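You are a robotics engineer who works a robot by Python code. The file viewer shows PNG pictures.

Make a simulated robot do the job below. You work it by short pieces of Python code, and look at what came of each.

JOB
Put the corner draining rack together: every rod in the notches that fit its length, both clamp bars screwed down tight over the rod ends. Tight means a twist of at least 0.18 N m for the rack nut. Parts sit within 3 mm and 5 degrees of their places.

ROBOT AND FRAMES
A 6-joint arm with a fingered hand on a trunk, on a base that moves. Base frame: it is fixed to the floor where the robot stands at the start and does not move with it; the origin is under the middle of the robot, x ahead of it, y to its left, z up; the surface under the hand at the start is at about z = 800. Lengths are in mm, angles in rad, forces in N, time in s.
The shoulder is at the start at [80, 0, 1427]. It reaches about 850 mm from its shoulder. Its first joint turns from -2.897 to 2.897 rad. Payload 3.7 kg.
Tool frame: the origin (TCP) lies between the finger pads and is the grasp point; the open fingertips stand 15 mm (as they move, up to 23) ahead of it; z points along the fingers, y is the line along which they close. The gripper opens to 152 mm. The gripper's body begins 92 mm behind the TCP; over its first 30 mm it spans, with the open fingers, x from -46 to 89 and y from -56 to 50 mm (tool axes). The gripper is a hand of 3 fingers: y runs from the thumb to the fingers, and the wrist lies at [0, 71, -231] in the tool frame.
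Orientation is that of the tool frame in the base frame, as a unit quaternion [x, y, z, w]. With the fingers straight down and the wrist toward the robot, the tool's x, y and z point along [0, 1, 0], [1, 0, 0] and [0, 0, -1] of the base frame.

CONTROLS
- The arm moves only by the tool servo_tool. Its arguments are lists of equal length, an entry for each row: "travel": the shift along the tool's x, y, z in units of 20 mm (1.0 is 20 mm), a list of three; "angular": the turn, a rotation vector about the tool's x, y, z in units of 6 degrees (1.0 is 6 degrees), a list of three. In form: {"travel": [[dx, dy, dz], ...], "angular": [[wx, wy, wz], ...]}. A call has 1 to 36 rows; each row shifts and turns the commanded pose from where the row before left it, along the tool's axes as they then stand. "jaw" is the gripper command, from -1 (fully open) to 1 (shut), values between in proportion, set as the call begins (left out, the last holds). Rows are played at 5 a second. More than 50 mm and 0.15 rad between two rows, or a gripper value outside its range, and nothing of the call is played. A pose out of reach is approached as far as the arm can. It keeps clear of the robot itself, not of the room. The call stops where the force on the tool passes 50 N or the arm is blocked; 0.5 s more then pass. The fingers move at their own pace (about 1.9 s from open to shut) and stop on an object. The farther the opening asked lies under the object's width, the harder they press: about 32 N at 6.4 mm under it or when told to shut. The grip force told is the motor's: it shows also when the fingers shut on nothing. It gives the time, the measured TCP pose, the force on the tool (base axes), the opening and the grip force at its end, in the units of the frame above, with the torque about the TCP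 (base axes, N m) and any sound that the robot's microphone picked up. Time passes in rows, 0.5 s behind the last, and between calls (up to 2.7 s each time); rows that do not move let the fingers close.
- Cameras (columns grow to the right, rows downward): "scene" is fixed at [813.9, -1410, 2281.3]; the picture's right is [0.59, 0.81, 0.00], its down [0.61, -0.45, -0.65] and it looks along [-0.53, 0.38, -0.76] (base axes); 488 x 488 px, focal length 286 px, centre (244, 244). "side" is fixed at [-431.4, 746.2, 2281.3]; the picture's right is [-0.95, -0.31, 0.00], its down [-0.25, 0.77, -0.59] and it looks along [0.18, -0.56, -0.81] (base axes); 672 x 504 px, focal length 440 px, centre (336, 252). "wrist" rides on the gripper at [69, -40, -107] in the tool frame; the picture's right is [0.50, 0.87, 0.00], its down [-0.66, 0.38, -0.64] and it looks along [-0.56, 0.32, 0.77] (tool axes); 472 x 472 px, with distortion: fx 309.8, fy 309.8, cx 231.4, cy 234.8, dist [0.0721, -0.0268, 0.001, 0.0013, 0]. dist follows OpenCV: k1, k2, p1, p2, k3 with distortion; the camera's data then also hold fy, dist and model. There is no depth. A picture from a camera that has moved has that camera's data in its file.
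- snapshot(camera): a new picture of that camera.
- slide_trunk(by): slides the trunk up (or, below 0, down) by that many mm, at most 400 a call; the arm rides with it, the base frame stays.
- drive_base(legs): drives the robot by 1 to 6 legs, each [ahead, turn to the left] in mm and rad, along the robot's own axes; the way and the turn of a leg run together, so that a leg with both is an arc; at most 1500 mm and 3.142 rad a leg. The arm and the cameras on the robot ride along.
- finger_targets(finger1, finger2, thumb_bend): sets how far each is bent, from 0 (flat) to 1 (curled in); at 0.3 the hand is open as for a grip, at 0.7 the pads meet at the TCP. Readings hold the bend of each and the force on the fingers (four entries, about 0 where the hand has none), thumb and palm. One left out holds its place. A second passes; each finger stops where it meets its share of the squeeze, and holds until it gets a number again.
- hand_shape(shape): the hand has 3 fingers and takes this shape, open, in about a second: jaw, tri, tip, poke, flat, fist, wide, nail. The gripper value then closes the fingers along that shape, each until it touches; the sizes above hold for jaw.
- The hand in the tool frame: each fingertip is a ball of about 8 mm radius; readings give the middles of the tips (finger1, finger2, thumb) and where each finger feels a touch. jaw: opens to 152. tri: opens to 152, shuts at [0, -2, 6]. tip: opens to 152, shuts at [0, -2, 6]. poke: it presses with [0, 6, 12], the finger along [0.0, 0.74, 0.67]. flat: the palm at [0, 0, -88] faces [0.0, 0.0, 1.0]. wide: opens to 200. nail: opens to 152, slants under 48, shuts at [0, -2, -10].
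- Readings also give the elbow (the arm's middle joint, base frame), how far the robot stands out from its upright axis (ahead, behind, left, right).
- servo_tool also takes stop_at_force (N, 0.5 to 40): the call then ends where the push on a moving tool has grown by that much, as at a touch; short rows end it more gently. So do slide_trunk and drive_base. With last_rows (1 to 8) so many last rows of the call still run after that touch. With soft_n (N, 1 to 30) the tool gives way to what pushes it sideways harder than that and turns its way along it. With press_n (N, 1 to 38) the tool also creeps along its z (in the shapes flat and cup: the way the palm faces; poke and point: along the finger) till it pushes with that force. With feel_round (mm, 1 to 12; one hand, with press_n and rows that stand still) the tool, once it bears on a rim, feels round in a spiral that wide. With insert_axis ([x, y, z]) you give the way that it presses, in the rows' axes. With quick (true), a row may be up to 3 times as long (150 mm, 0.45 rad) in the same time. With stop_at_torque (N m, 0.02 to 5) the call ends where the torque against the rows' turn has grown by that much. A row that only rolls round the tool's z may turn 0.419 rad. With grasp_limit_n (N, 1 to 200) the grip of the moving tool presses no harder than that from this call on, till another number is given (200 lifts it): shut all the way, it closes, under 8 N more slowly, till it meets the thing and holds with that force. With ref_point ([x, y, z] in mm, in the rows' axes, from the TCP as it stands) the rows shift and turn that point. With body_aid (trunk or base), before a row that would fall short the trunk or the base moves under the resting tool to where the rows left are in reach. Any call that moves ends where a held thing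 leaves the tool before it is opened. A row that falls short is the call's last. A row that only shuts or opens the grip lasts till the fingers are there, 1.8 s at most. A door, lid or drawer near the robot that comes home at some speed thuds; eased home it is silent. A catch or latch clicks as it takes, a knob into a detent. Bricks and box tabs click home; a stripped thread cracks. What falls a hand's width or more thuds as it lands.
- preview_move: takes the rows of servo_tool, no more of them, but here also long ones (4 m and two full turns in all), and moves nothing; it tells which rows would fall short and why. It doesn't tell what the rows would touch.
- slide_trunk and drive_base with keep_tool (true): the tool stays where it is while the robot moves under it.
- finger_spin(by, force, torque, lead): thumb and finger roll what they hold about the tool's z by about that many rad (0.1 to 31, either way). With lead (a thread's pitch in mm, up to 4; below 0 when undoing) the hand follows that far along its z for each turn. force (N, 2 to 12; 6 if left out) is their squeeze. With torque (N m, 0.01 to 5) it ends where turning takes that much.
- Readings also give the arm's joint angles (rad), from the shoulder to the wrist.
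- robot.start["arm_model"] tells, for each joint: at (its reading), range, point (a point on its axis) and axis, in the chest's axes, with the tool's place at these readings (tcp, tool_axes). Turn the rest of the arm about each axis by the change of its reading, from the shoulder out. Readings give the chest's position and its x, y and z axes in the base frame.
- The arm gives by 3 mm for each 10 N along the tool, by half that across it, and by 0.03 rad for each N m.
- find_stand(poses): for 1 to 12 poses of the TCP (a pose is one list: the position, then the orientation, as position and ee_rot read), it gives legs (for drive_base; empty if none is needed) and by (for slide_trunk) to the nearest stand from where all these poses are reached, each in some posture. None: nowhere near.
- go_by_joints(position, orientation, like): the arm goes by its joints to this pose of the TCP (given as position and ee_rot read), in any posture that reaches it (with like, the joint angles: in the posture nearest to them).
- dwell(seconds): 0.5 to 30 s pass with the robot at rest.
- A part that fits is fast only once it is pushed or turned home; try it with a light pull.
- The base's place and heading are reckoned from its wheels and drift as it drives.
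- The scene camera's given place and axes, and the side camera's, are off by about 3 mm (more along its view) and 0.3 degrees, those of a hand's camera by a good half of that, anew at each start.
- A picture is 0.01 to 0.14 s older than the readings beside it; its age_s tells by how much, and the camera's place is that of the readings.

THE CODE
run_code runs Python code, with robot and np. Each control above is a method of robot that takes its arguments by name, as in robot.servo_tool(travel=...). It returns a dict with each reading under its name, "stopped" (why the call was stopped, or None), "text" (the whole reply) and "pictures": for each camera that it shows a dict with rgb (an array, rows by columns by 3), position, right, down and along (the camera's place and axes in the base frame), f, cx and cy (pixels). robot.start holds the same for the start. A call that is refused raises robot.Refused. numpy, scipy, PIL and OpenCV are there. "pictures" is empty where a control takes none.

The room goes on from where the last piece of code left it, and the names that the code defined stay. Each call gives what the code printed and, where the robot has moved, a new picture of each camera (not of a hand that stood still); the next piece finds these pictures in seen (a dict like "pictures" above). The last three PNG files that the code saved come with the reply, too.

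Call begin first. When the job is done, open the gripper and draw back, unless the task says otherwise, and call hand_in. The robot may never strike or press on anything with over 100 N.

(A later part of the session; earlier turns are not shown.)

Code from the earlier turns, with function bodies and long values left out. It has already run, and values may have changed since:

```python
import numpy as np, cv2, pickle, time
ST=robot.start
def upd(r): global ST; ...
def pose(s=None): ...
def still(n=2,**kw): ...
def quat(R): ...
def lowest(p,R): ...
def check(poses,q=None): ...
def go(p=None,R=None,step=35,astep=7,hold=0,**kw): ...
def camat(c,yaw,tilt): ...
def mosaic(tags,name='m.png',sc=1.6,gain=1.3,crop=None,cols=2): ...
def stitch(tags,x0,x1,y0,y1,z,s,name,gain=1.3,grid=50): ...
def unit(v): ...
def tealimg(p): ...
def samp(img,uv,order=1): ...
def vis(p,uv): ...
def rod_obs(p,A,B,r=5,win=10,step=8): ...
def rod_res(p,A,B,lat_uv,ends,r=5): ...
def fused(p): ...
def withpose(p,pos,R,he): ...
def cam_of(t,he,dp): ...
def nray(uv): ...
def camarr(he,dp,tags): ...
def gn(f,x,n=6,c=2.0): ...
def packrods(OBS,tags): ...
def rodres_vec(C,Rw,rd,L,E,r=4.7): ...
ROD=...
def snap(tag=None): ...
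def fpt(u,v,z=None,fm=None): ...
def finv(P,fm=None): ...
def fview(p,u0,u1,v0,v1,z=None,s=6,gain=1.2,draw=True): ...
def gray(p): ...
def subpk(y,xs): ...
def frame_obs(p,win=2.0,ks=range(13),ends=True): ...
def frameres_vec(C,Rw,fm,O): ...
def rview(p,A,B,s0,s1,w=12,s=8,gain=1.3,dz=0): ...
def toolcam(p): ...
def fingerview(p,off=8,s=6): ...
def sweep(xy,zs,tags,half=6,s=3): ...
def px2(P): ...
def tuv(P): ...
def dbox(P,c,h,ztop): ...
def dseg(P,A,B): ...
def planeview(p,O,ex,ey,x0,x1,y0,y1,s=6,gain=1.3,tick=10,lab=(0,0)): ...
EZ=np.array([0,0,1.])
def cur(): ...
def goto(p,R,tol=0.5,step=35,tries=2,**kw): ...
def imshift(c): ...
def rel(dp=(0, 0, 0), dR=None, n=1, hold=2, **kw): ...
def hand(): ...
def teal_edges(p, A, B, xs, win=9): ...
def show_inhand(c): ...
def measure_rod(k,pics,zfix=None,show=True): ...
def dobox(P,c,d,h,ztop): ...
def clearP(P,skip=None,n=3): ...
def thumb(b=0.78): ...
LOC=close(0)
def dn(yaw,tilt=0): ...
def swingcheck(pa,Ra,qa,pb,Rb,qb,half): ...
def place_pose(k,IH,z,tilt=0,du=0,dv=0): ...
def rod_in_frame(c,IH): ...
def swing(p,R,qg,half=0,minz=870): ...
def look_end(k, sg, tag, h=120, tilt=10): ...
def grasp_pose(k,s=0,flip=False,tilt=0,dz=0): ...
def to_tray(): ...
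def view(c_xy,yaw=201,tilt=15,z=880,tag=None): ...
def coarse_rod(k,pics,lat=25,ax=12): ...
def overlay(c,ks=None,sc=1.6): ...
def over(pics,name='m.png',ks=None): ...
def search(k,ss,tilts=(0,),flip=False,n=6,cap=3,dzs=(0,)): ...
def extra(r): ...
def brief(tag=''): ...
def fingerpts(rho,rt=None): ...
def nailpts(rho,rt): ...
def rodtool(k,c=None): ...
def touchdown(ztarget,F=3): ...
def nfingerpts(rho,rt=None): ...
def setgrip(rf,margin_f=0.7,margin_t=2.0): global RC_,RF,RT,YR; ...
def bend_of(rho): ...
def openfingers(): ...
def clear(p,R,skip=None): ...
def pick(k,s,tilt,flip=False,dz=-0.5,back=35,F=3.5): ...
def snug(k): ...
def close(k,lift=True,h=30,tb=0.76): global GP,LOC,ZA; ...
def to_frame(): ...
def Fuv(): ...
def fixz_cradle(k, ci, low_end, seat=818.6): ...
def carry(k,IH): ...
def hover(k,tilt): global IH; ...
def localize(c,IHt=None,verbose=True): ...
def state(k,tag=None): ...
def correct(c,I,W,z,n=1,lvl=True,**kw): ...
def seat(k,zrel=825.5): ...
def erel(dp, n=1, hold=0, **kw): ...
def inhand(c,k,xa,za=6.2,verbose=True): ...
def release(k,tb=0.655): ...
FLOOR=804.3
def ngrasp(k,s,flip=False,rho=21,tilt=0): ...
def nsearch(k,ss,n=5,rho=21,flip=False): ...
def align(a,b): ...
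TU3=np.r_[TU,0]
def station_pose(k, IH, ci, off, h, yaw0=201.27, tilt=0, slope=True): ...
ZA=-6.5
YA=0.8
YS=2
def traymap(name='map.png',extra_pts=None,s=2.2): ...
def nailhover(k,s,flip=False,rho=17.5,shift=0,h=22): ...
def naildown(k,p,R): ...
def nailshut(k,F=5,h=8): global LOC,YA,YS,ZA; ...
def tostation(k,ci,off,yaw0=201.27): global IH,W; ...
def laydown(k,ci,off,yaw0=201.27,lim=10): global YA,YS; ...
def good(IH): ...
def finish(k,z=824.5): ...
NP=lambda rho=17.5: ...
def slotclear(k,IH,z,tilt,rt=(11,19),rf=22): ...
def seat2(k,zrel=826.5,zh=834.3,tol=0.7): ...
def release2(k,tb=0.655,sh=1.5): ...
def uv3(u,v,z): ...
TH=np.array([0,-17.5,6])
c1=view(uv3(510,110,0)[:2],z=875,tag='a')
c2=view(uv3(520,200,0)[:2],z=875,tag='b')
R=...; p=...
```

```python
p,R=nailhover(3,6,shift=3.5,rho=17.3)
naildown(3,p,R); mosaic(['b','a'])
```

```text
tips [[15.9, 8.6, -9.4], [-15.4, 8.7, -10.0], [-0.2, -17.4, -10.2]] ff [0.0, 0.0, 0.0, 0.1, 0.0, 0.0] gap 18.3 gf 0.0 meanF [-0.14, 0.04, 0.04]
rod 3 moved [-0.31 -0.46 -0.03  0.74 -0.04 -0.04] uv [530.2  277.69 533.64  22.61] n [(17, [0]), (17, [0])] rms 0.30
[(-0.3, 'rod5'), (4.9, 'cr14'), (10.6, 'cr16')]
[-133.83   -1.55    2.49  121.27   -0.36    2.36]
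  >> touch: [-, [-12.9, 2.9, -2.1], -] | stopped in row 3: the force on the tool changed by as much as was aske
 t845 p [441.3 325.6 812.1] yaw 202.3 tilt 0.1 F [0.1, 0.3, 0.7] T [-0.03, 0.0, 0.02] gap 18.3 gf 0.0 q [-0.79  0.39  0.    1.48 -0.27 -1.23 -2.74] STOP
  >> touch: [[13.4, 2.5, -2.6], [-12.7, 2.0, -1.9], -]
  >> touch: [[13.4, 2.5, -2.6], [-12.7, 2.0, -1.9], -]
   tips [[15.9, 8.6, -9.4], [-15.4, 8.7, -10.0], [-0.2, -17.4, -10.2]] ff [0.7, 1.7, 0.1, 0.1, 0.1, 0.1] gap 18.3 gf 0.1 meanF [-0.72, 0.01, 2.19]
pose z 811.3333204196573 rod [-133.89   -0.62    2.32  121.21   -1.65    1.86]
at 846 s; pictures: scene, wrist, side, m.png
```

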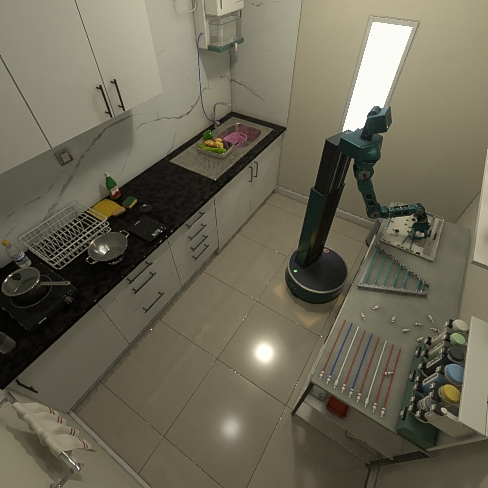

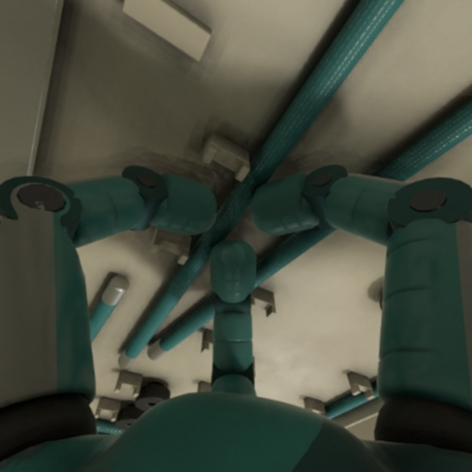

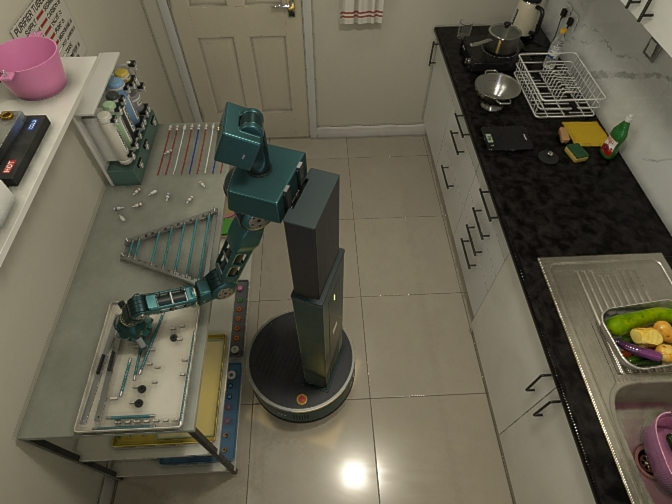

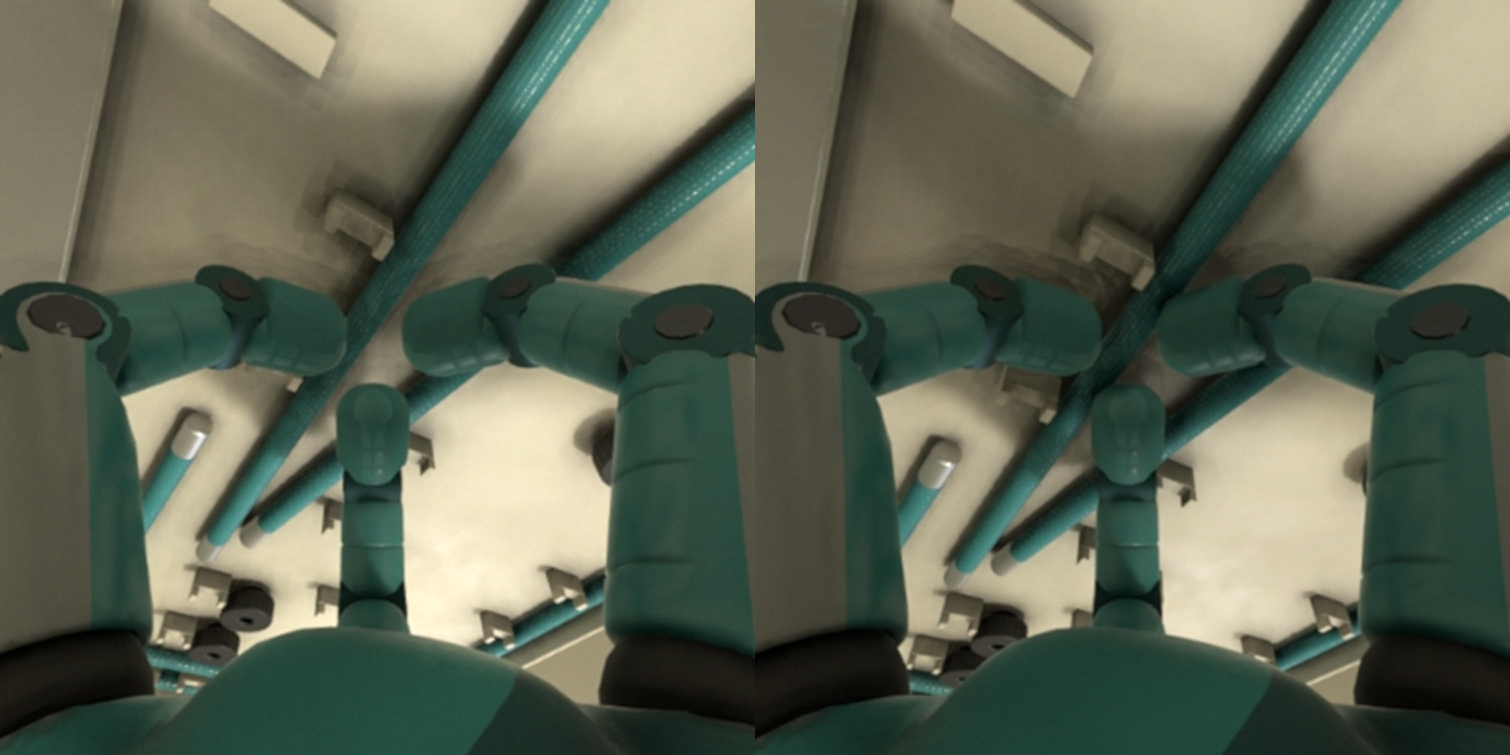

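```python
rel((0,0,2),hold=0); R=pose()[1]
rel(R[:,1]*3.0,hold=2); print(rodtool(3))
z=cur()[0][2]; rel((0,0,805.5-z),n=3,stop_at_force=3); hand(); print(cur()[0][2],rodtool(3))
rel(-R[:,1]*3.3,n=2,stop_at_force=3); hand(); print(cur()[0][2],rodtool(3))
r=still(8,press_n=3); extra(r); hand(); c=snap('a'); print('pose z',c['pose'][0][2],'rod',rodtool(3,c)); mosaic(['a'],sc=2,cols=1)
```

```text
>> touch: [-, [-13.3, 1.7, -2.2], -]
[-134.19   -2.87    1.87  120.91   -4.      1.63]
   tips [[15.9, 8.6, -9.4], [-15.4, 8.7, -10.0], [-0.2, -17.4, -10.2]] ff [0.0, 0.0, 0.0, 0.0, 0.0, 0.0] gap 18.3 gf 0.1 meanF [-0.25, 0.25, 0.45]
805.9933762065881 [-134.33   -2.55   -3.26  120.77   -3.79   -3.27]
   tips [[15.9, 8.6, -9.4], [-15.4, 8.7, -10.0], [-0.2, -17.4, -10.2]] ff [0.2, 0.0, 0.1, 0.0, 0.1, 0.1] gap 18.3 gf 0.0 meanF [0.43, -0.71, -0.01]
806.581654876332 [-134.36    0.25   -2.59  120.74   -0.84   -2.75]
  >> touch: [[15.3, 3.0, -5.8], [-35.4, 26.1, -9.4], [0.0, -17.0, -2.2]]
  >> touch: [[15.3, 3.0, -5.8], [-35.4, 26.1, -9.4], [0.0, -17.0, -2.2]]
   tips [[15.9, 8.6, -9.4], [-15.4, 8.7, -10.0], [-0.2, -17.4, -10.2]] ff [1.2, 2.5, 0.0, 0.1, 0.3, 0.1] gap 18.3 gf 0.0 meanF [-0.27, -0.14, 1.9]
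pose z 802.3067119828423 rod [-133.88    0.07   -6.76  121.21   -1.63   -7.12]
at 851 s; pictures: scene, wrist, side, m.png
```

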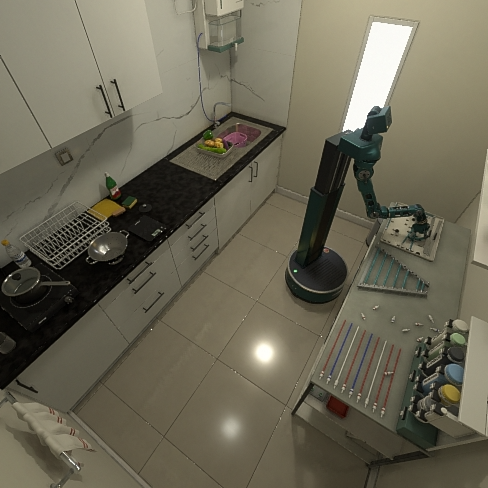

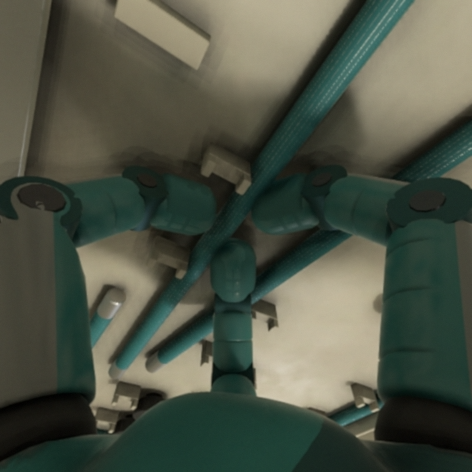

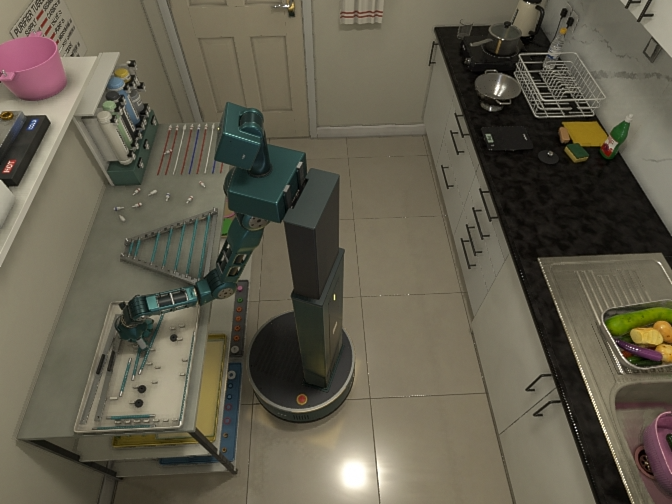

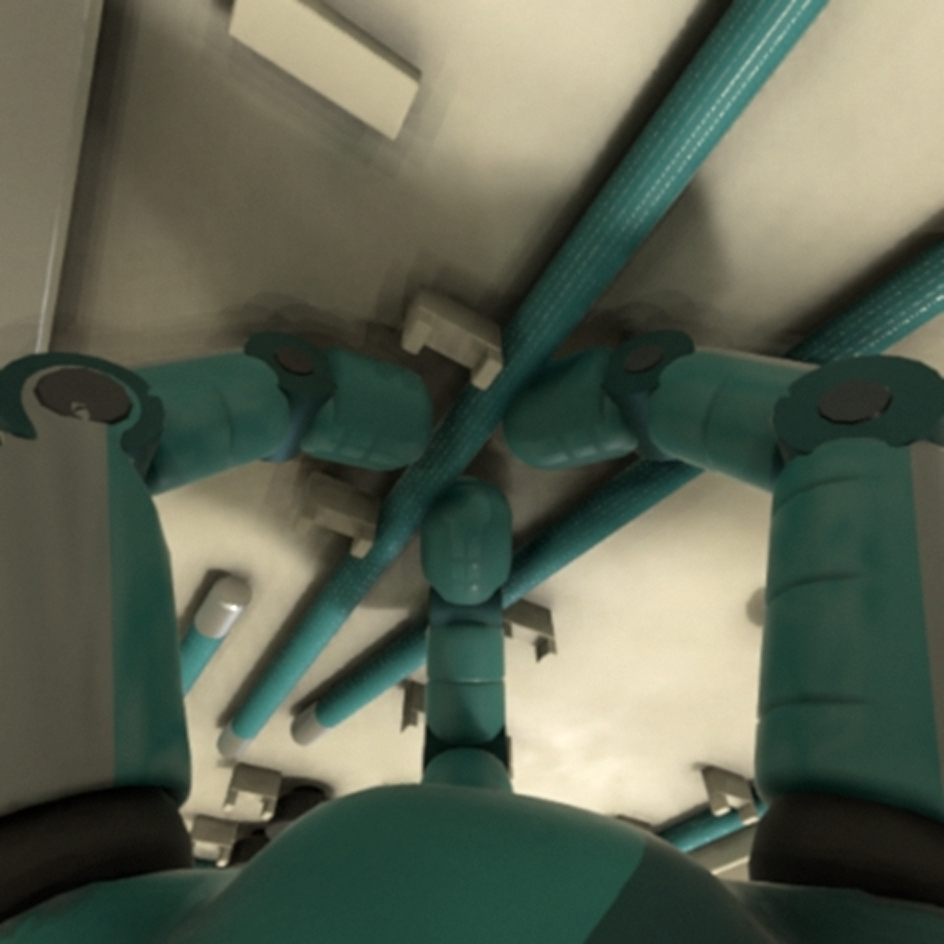

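```python
def nailshut(k,F=5,h=8,dy=0):
    global LOC,ZA,YA,YS
    T=[[0,0,0]]*3+[[0,dy/20/4,0]]*4+[[0,0,0]]*3
    r=upd(robot.servo_tool(travel=T,angular=[[0,0,0]]*10,jaw=1,grasp_limit_n=F,press_n=3)); extra(r); hand(); c=snap('a'); LOC=rodtool(k,c).reshape(2,3); print('pose z',c['pose'][0][2],LOC.ravel())
    t=ST['fingertips']; YA=((t[0][1]+t[1][1])/2+t[2][1])/2-0.8; YS=0.7; ZA=-6.5
    inhand(c,k,LOC[0,0],ZA)
    rel((0,0,h),n=max(1,h//8),hold=2); hand(); c=snap('b'); return inhand(c,k,LOC[0,0],ZA)
IH=nailshut(3,dy=2.5); mosaic(['a','b'])
```

```text
>> touch: [[5.8, -1.3, -7.7], [-6.1, -0.6, -6.9], [0.3, -11.5, -6.9]]
   tips [[7.6, 4.2, -10.0], [-7.6, 4.4, -10.5], [0.8, -16.6, -8.2]] ff [6.4, 6.5, 0.0, 0.0, 7.6, 0.0] gap 8.0 gf 5.1 meanF [-3.8, -1.07, 2.14]
pose z 802.8454457997371 [-133.73   -3.45   -6.25  121.37   -4.57   -6.55]
inhand [-133.72   -8.36   -5.94] [121.37  -6.22  -6.8 ] n 21 [0] res [ 0.   -0.    0.    0.15 -0.41 -0.11  0.17]
  >> touch: [[6.3, -1.1, -6.1], [-5.8, -1.9, -4.8], [0.1, -11.1, -7.4]]
   tips [[7.6, 4.2, -10.0], [-7.3, 4.0, -9.6], [0.8, -16.6, -8.2]] ff [6.3, 6.7, 0.1, 0.0, 7.1, 0.1] gap 7.7 gf 5.6 meanF [-2.4, -1.1, -1.37]
inhand [-133.72   -8.45   -4.85] [121.36  -6.66  -7.58] n 21 [0] res [ 0.01 -0.    0.02  0.32 -0.8  -0.36  0.14]
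at 854 s; pictures: scene, wrist, side, m.png
```

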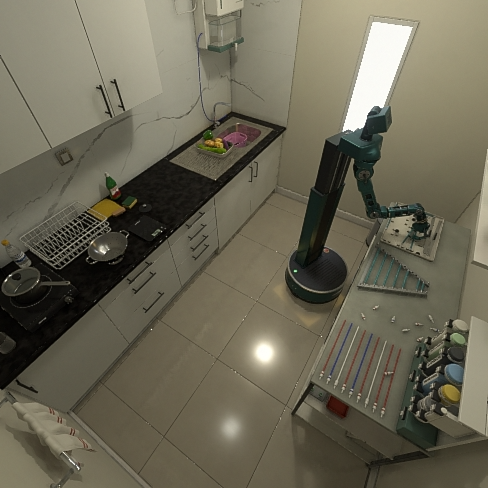

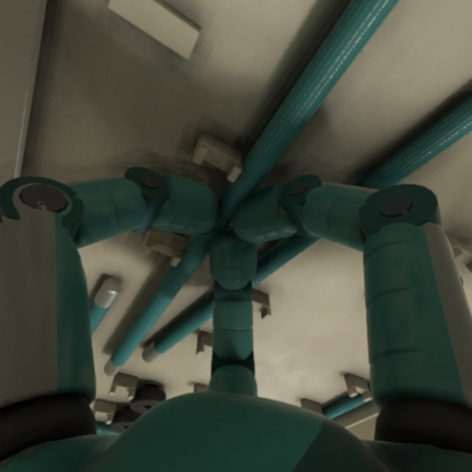

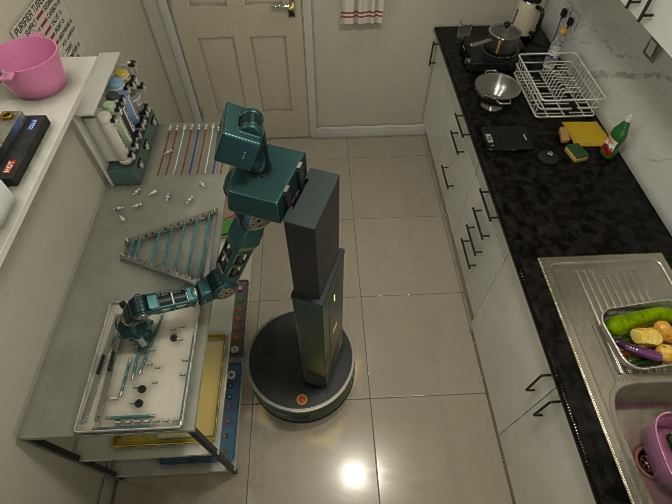

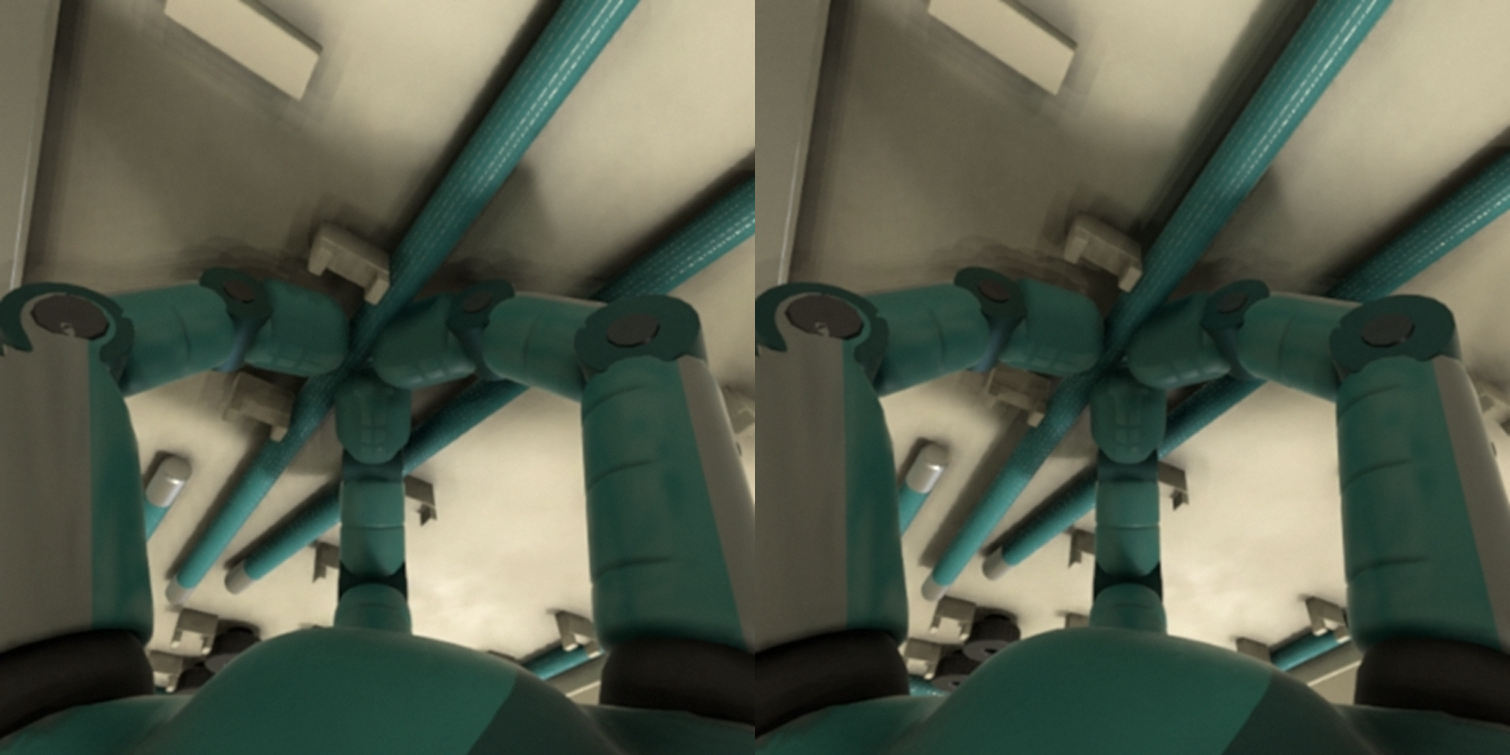

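```python
rel(-TU3*1.3,hold=1); hand(); rel((0,0,24),n=4,hold=2); hand(); c=snap('a'); IH=inhand(c,3,LOC[0,0],ZA)
if ST['finger_gap']>6 and abs(IH[1,2]-IH[0,2])<20: tostation(3,10,-38)
mosaic(['a','b'])
```

```text
>> touch: [[5.7, -0.6, -6.0], [-5.5, -0.7, -5.6], [-0.5, -10.6, -7.3]]
   tips [[7.6, 4.2, -10.0], [-7.3, 4.0, -9.6], [0.8, -16.6, -8.2]] ff [5.8, 6.1, 0.0, 0.0, 7.2, 0.0] gap 7.7 gf 5.4 meanF [-2.4, -1.1, -1.37]
  >> touch: [[5.9, -1.2, -5.4], [-4.7, -0.9, -5.9], [0.1, -11.0, -6.9]]
   tips [[7.6, 4.2, -10.0], [-7.3, 4.0, -9.6], [0.8, -16.6, -8.2]] ff [5.3, 5.6, 0.0, 0.1, 7.4, 0.1] gap 7.7 gf 5.3 meanF [0.01, -0.28, -0.34]
inhand [-133.71   -8.28   -4.74] [121.36  -6.61  -7.73] n 17 [0] res [ 0.01 -0.    0.02  0.28 -0.64 -0.39  0.13]
[(6.6, 'nut2'), (8.6, 'rod5'), (11.1, 'cr14')]
   tips [[7.6, 4.2, -10.0], [-7.3, 4.0, -9.6], [0.8, -16.6, -8.2]] ff [5.4, 5.8, 0.0, 0.0, 7.4, 0.1] gap 7.7 gf 5.1 meanF [-0.2, -0.17, -0.34]
inhand [-133.71   -8.63   -4.65] [121.36  -6.53  -7.73] n 21 [0] res [ 0.01 -0.    0.02  0.33 -0.83 -0.4   0.16]
inhand [-133.71   -8.62   -4.53] [121.36  -6.6   -7.82] n 21 [0] res [ 0.01 -0.    0.02  0.35 -0.87 -0.43  0.16]
[458.26 341.35 458.28  86.57] [830.34 817.54] [458.77 251.72]
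at 860 s; pictures: scene, wrist, side, m.png
```

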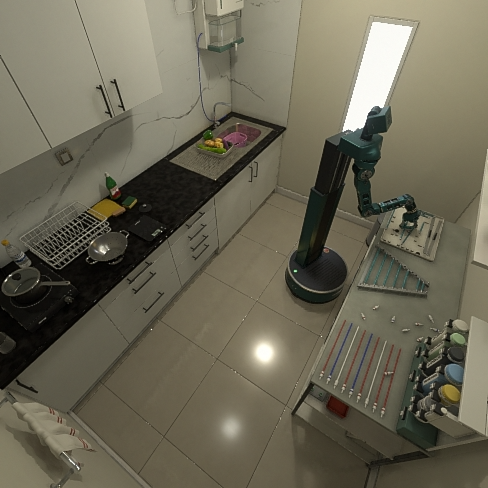

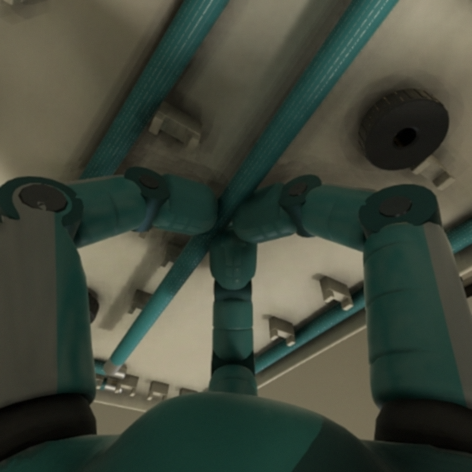

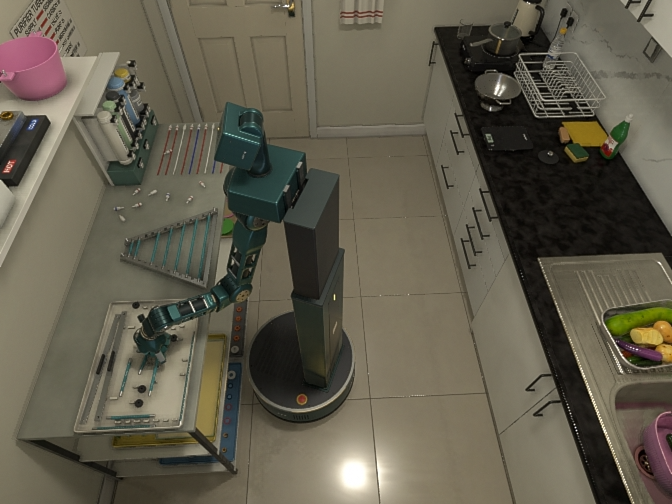

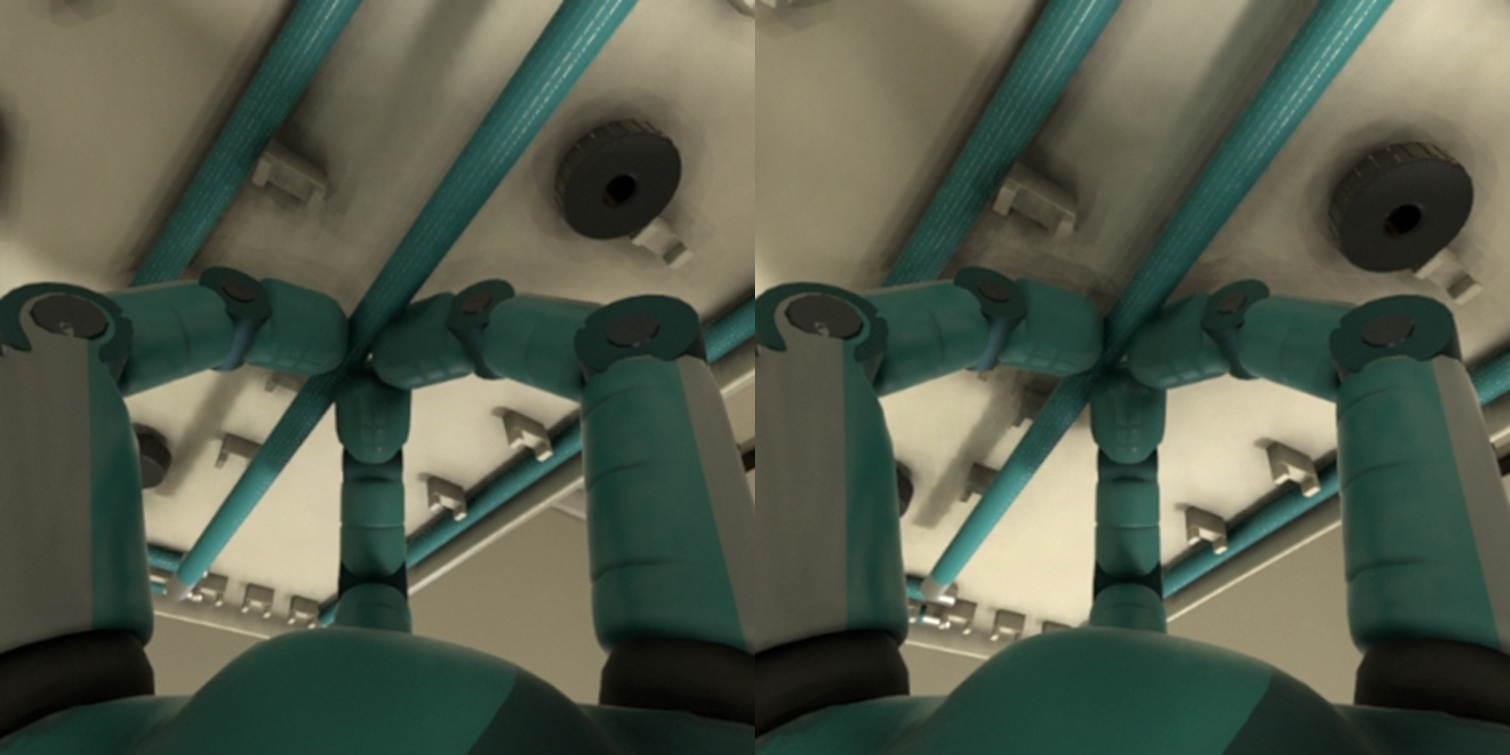

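```python
laydown(3,10,-38)
if pick(3,0,0,dz=0.7):
    snug(3); IH=close(3,tb=0.735,h=24); print(good(IH))
mosaic(['p1','p2'],name='m2.png')
```

```text
inhand [-133.71   -7.58   -4.32] [121.36  -7.43  -8.02] n 21 [0] res [ 0.02 -0.    0.03  0.34 -0.79 -0.48  0.01]
 t861 p [345.4 356.7 810.2] yaw 201.9 tilt 3.9 F [1.8, 0.0, 1.5] T [0.02, -0.01, -0.01] gap 7.9 gf 4.9 q [-1.    0.26  0.    1.69 -0.35 -1.33 -2.53] 
[458.07 341.11 460.57  86.38] [824.35 810.76]
   tips [[17.7, 10.3, -10.7], [-18.1, 9.3, -10.0], [-0.1, -21.0, -10.6]] ff [0.0, 0.0, 0.0, 0.0, 0.0, 0.1] gap 25.2 gf 0.0 meanF [0.13, 0.06, 0.59]
z [823.52 809.95]
rod 3 moved [-0.13  1.23 -0.   -2.55  0.27 -0.01] uv [458.4  342.3  458.3   87.56] n [(25, [0]), (7, [])] rms 0.09
z [823.62 809.96]
3 (5.3, 0, 0, 0, [(5.3, 'cr10'), (12.7, 'cr13'), (15.1, 'rod5')])
3 (3.3, -3, 0, 0, [(3.3, 'cr10'), (9.7, 'cr13'), (15.6, 'rod5')])
[(5.5, 'cr10'), (12.8, 'cr13'), (15.6, 'rod5')]
down t874 p [346.1 365.4 823.6] yaw 201.2 tilt 3.3 F [-0.1, 1.4, 0.2] T [0.0, -0.01, 0.0] gap 19.7 gf 0.0 q [-1.01  0.29  0.    1.68 -0.37 -1.37 -2.52] 
err [-1.13  0.19 -0.27] rod in tool [-126.96   -3.49    6.94  128.14   -3.84    5.88]
snug 4.016265732094029
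  >> touch: [-, [-19.5, 4.0, 5.2], -]
  >> touch: [[18.7, 4.5, 5.9], [-20.1, 4.3, 5.6], [-0.1, -4.4, 7.4]]
   tips [[18.9, 11.1, 5.9], [-19.3, 10.7, 5.3], [-0.2, -10.5, 7.2]] ff [3.2, 5.1, 0.1, 0.1, 7.0, 0.0] gap 14.2 gf 7.5 meanF [-2.37, -0.86, 0.07]
expected in hand [-126.46    0.47    6.94  128.64    1.11    5.83]
inhand [-126.46    1.31    5.99] [128.62  -1.89   6.87] n 20 [0] res [-0.   -0.   -0.    0.05 -0.54  0.12 -0.25]
  >> touch: [[19.4, 5.1, 6.9], [-18.9, 4.8, 5.7], [0.6, -5.4, 7.7]]
   tips [[18.9, 11.1, 5.9], [-18.5, 11.4, 6.0], [-0.2, -10.5, 7.2]] ff [3.7, 3.8, 0.1, 0.0, 7.4, 0.1] gap 14.2 gf 7.4 meanF [-0.1, -0.23, -0.66]
inhand [-126.45   -0.38    7.07] [128.64  -0.44   5.84] n 20 [0] res [ 0.01 -0.    0.01  0.1  -0.61 -0.16 -0.  ]
True
at 878 s; pictures: scene, wrist, side, m.png, m2.png
```

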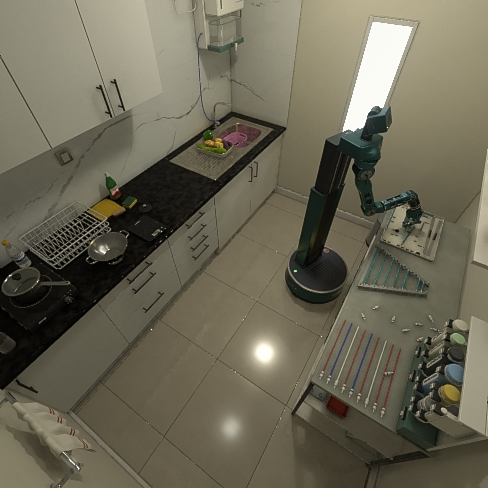

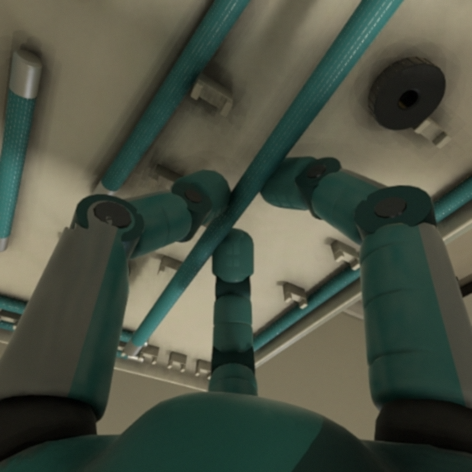

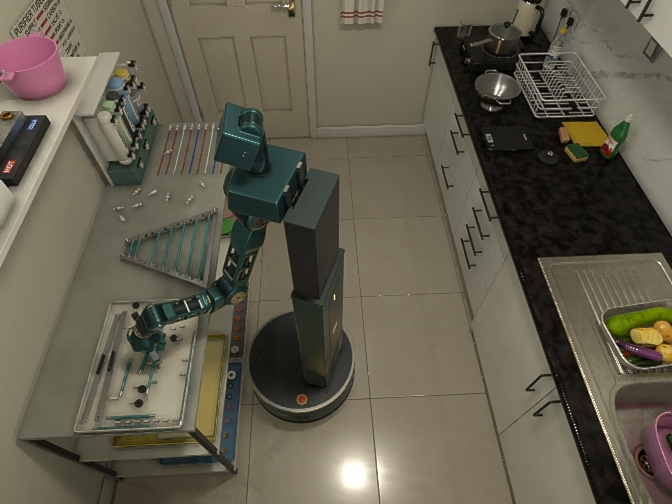

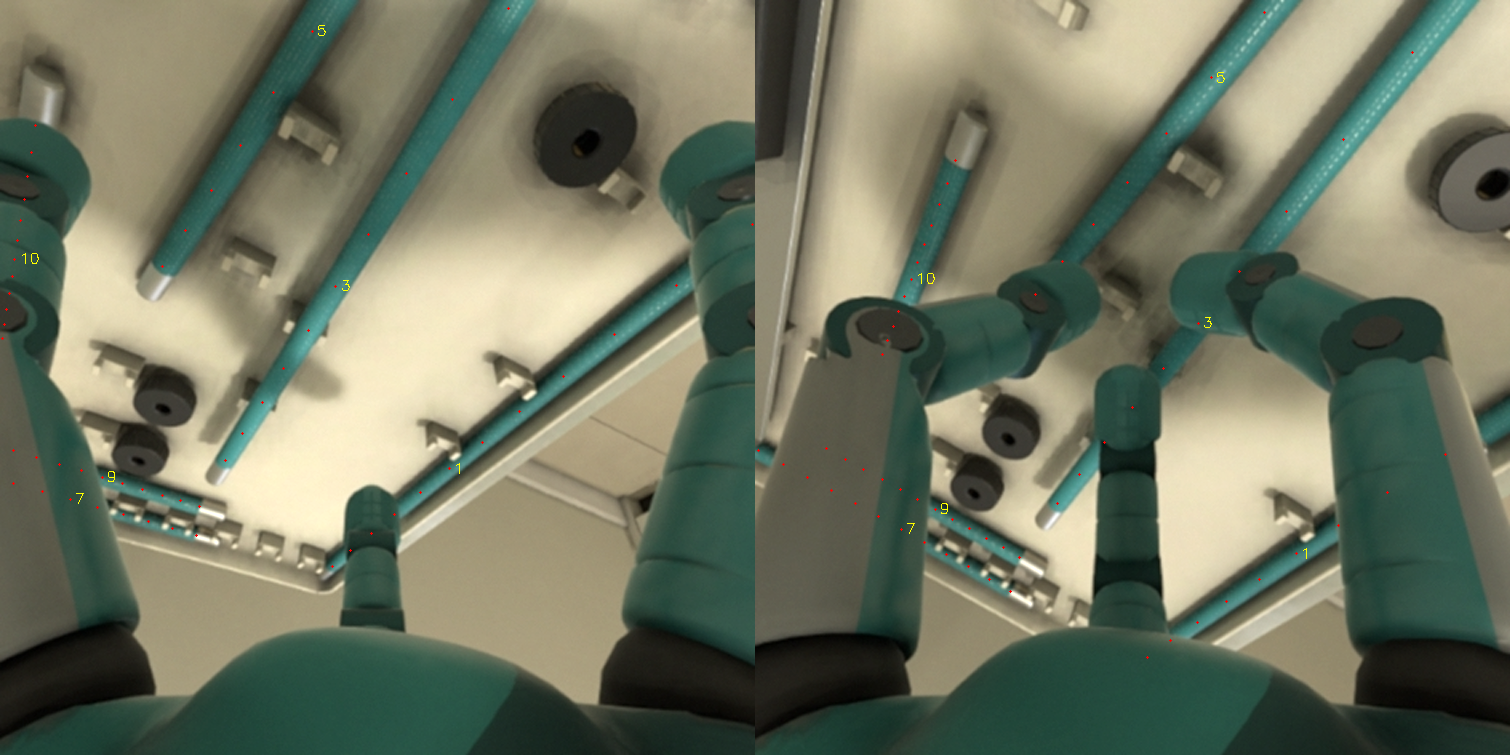

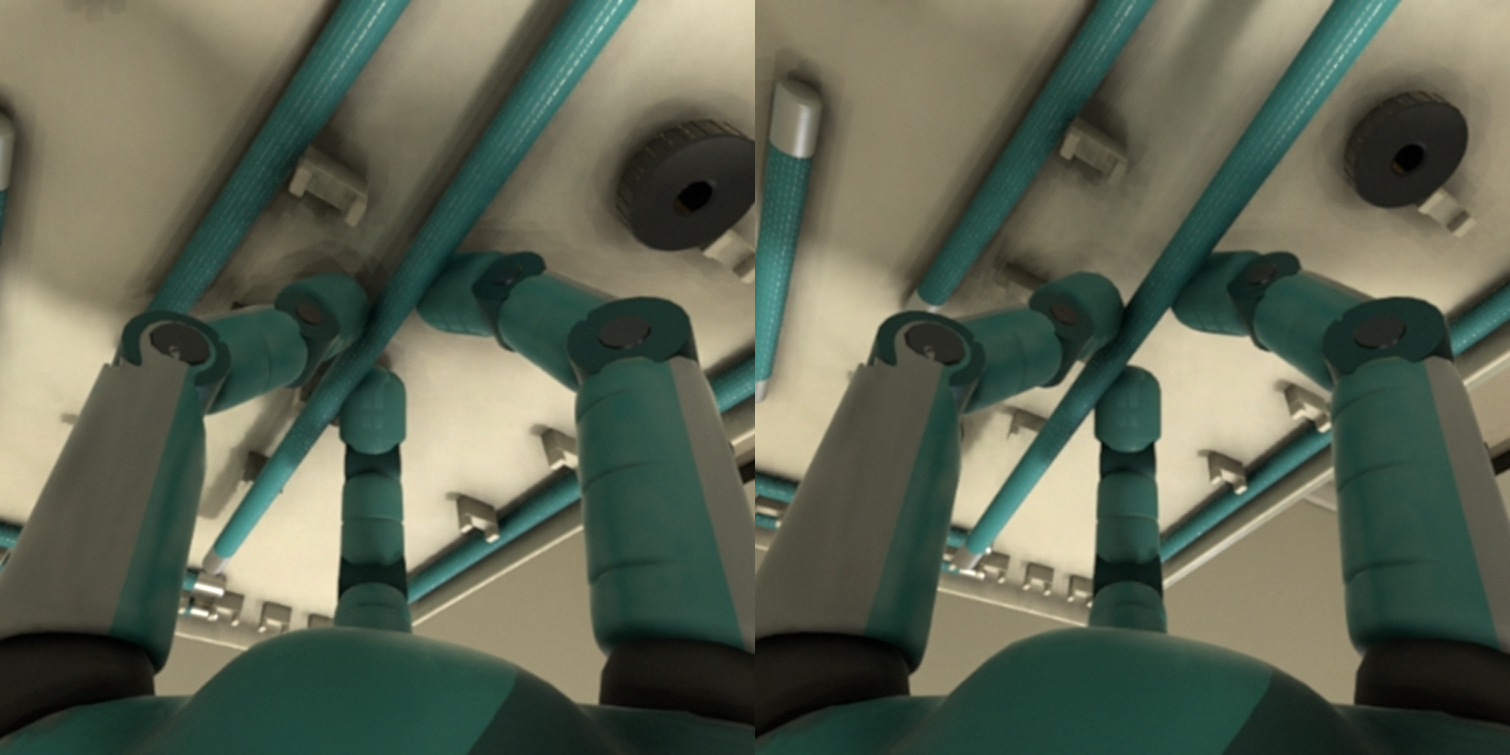

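```python
for tilt in (0,5,8,12): print(tilt,[slotclear(3,IH,z,tilt,rt=(11,16)) for z in (826,827.5,829)],slotclear(3,IH,827,tilt,rt=(11,)))
carry(3,IH); hover(3,7); mosaic(['p0','p1'])
```

```text
0 [[(2, -0.2), (4, -5.6)], [(2, 0.4), (4, -4.6)], [(2, 1.1), (4, -3.5)]] [(2, 0.2), (4, -1.4)]
5 [[(2, -1.1), (4, -4.3)], [(2, -0.3), (4, -3.4)], [(2, 0.5), (4, -2.4)]] [(2, -0.6), (4, -0.1)]
8 [[(2, -1.6), (4, -3.7)], [(2, -0.8), (4, -2.7)], [(2, 0.1), (4, -1.6)]] [(2, -1.1), (4, 0.4)]
12 [[(2, -2.5), (4, -2.8)], [(2, -1.6), (4, -1.7)], [(2, -0.6), (4, -0.5)]] [(2, -1.8), (4, 1.2)]
  >> touch: [[19.2, 4.0, 6.7], [-19.1, 4.5, 5.9], [0.0, -4.8, 6.7]]
  >> touch: [[19.3, 4.8, 5.3], [-19.3, 5.5, 6.3], [-0.4, -5.1, 7.1]]
   tips [[19.9, 10.6, 6.4], [-18.5, 11.4, 6.0], [-0.2, -10.5, 7.2]] ff [4.0, 3.6, 0.0, 0.0, 7.5, 0.0] gap 13.9 gf 7.6 meanF [-0.1, -0.23, -0.66]
inhand [-126.44    0.58    8.38] [128.62  -1.43   4.6 ] n 7 [0] res [ 0.02 -0.    0.04  0.17 -0.61 -0.49 -0.16]
inhand [-126.44    0.62    8.42] [128.62  -1.56   4.57] n 20 [0] res [ 0.02 -0.    0.04  0.18 -0.63 -0.5  -0.17]
in frame [  -1.07  127.69  839.76   -1.61 -127.4   838.05]
 t895 p [495.2 -83.5 845.2] yaw 200.6 tilt 7.0 F [0.7, 0.9, -1.0] T [0.03, 0.03, 0.0] gap 13.9 gf 7.5 q [ 0.36  0.2   0.    1.87  0.52 -1.42  2.53]
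at 895 s; pictures: scene, wrist, side, m.png
```

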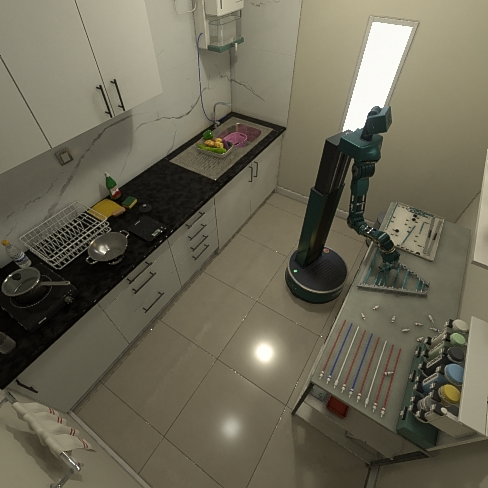

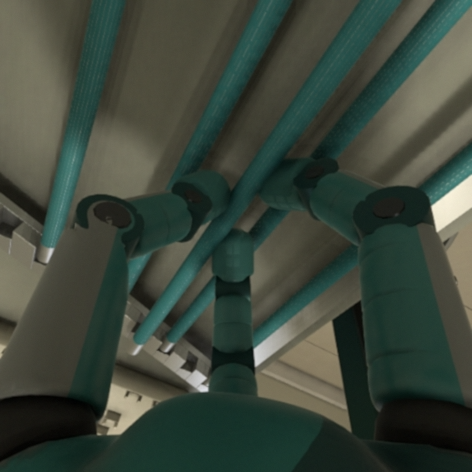

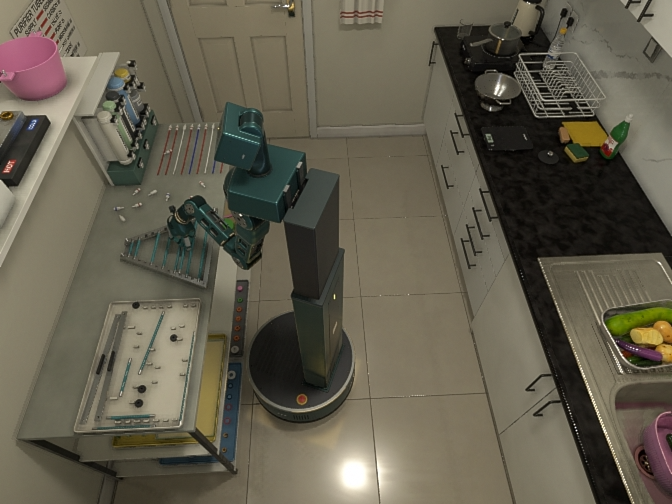

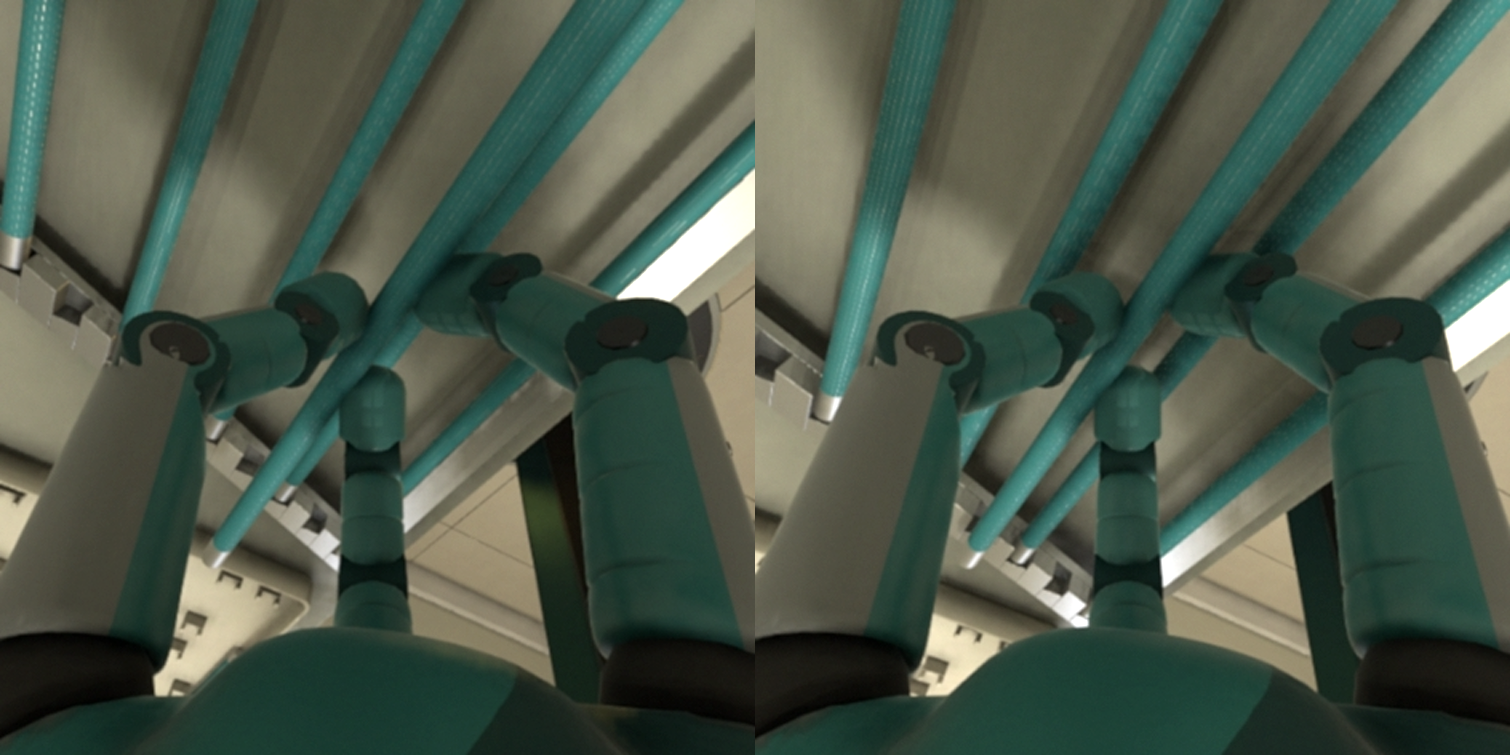

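```python
ok=seat2(3,827.3); print(ok, bend_of(14.3)); mosaic(['p0','p1'],sc=2)
```

```text
rod ends u [-1.08 -1.6 ] v mid 0.15 z [839.77 838.04] inhand [ 0.62  8.42 -1.56  4.57]
  >> touch: [[19.1, 4.7, 5.6], [-19.3, 5.2, 7.5], [0.5, -4.6, 7.1]]
  rod ends u [0.93 0.54] v mid -0.82 z [834.2  834.03] inhand [ 0.65  8.38 -1.56  4.61]
  >> touch: [[19.1, 5.1, 5.5], [-19.1, 5.6, 7.5], [-0.3, -4.7, 6.4]]
  rod ends u [ 0.19 -0.28] v mid 1.08 z [834.35 834.25] inhand [ 0.65  8.41 -1.57  4.58]
  >> touch: [[19.2, 4.3, 6.4], [-19.2, 4.9, 7.0], [0.2, -5.9, 6.9]]
  rod ends u [ 0.29 -0.07] v mid -1.05 z [833.49 833.41] inhand [ 0.66  8.42 -1.58  4.57]
  >> touch: [[18.6, 5.2, 6.3], [-19.2, 5.1, 7.5], [0.3, -5.4, 7.1]]
  rod ends u [-0.3 -0.8] v mid 0.73 z [834.62 834.38] inhand [ 0.64  8.4  -1.58  4.59]
  >> touch: [[19.0, 5.5, 6.5], [-19.0, 4.8, 6.9], [0.0, -5.3, 6.8]]
  rod ends u [-1.13  0.91] v mid -0.38 z [834.81 834.49] inhand [ 0.65  8.39 -1.56  4.6 ]
  >> touch: [[19.0, 4.7, 6.0], [-19.5, 5.7, 7.8], [0.1, -4.5, 7.0]]
  rod ends u [-0.05 -0.5 ] v mid -0.82 z [834.73 834.39] inhand [ 0.64  8.36 -1.56  4.63]
  >> touch: [[18.9, 4.6, 6.5], [-19.4, 5.4, 7.1], [0.5, -5.0, 6.9]]
  rod ends u [ 0.09 -0.12] v mid 1.21 z [828.21 827.86] inhand [ 0.64  8.39 -1.61  4.6 ]
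  >> touch: [[19.1, 5.6, 6.3], [-19.9, 5.2, 6.8], [-0.6, -4.8, 6.8]]
  rod ends u [0.6  0.29] v mid 0.37 z [827.82 827.74] inhand [ 0.7   8.45 -1.64  4.55]
   tips [[19.9, 10.6, 6.4], [-18.5, 11.4, 6.0], [-0.2, -10.5, 7.2]] ff [4.3, 3.5, 0.1, 0.0, 7.5, 0.1] gap 13.8 gf 7.5 meanF [-0.17, -0.2, -0.36]
True 0.6714318181818182
at 902 s; pictures: scene, wrist, side, m.png
```

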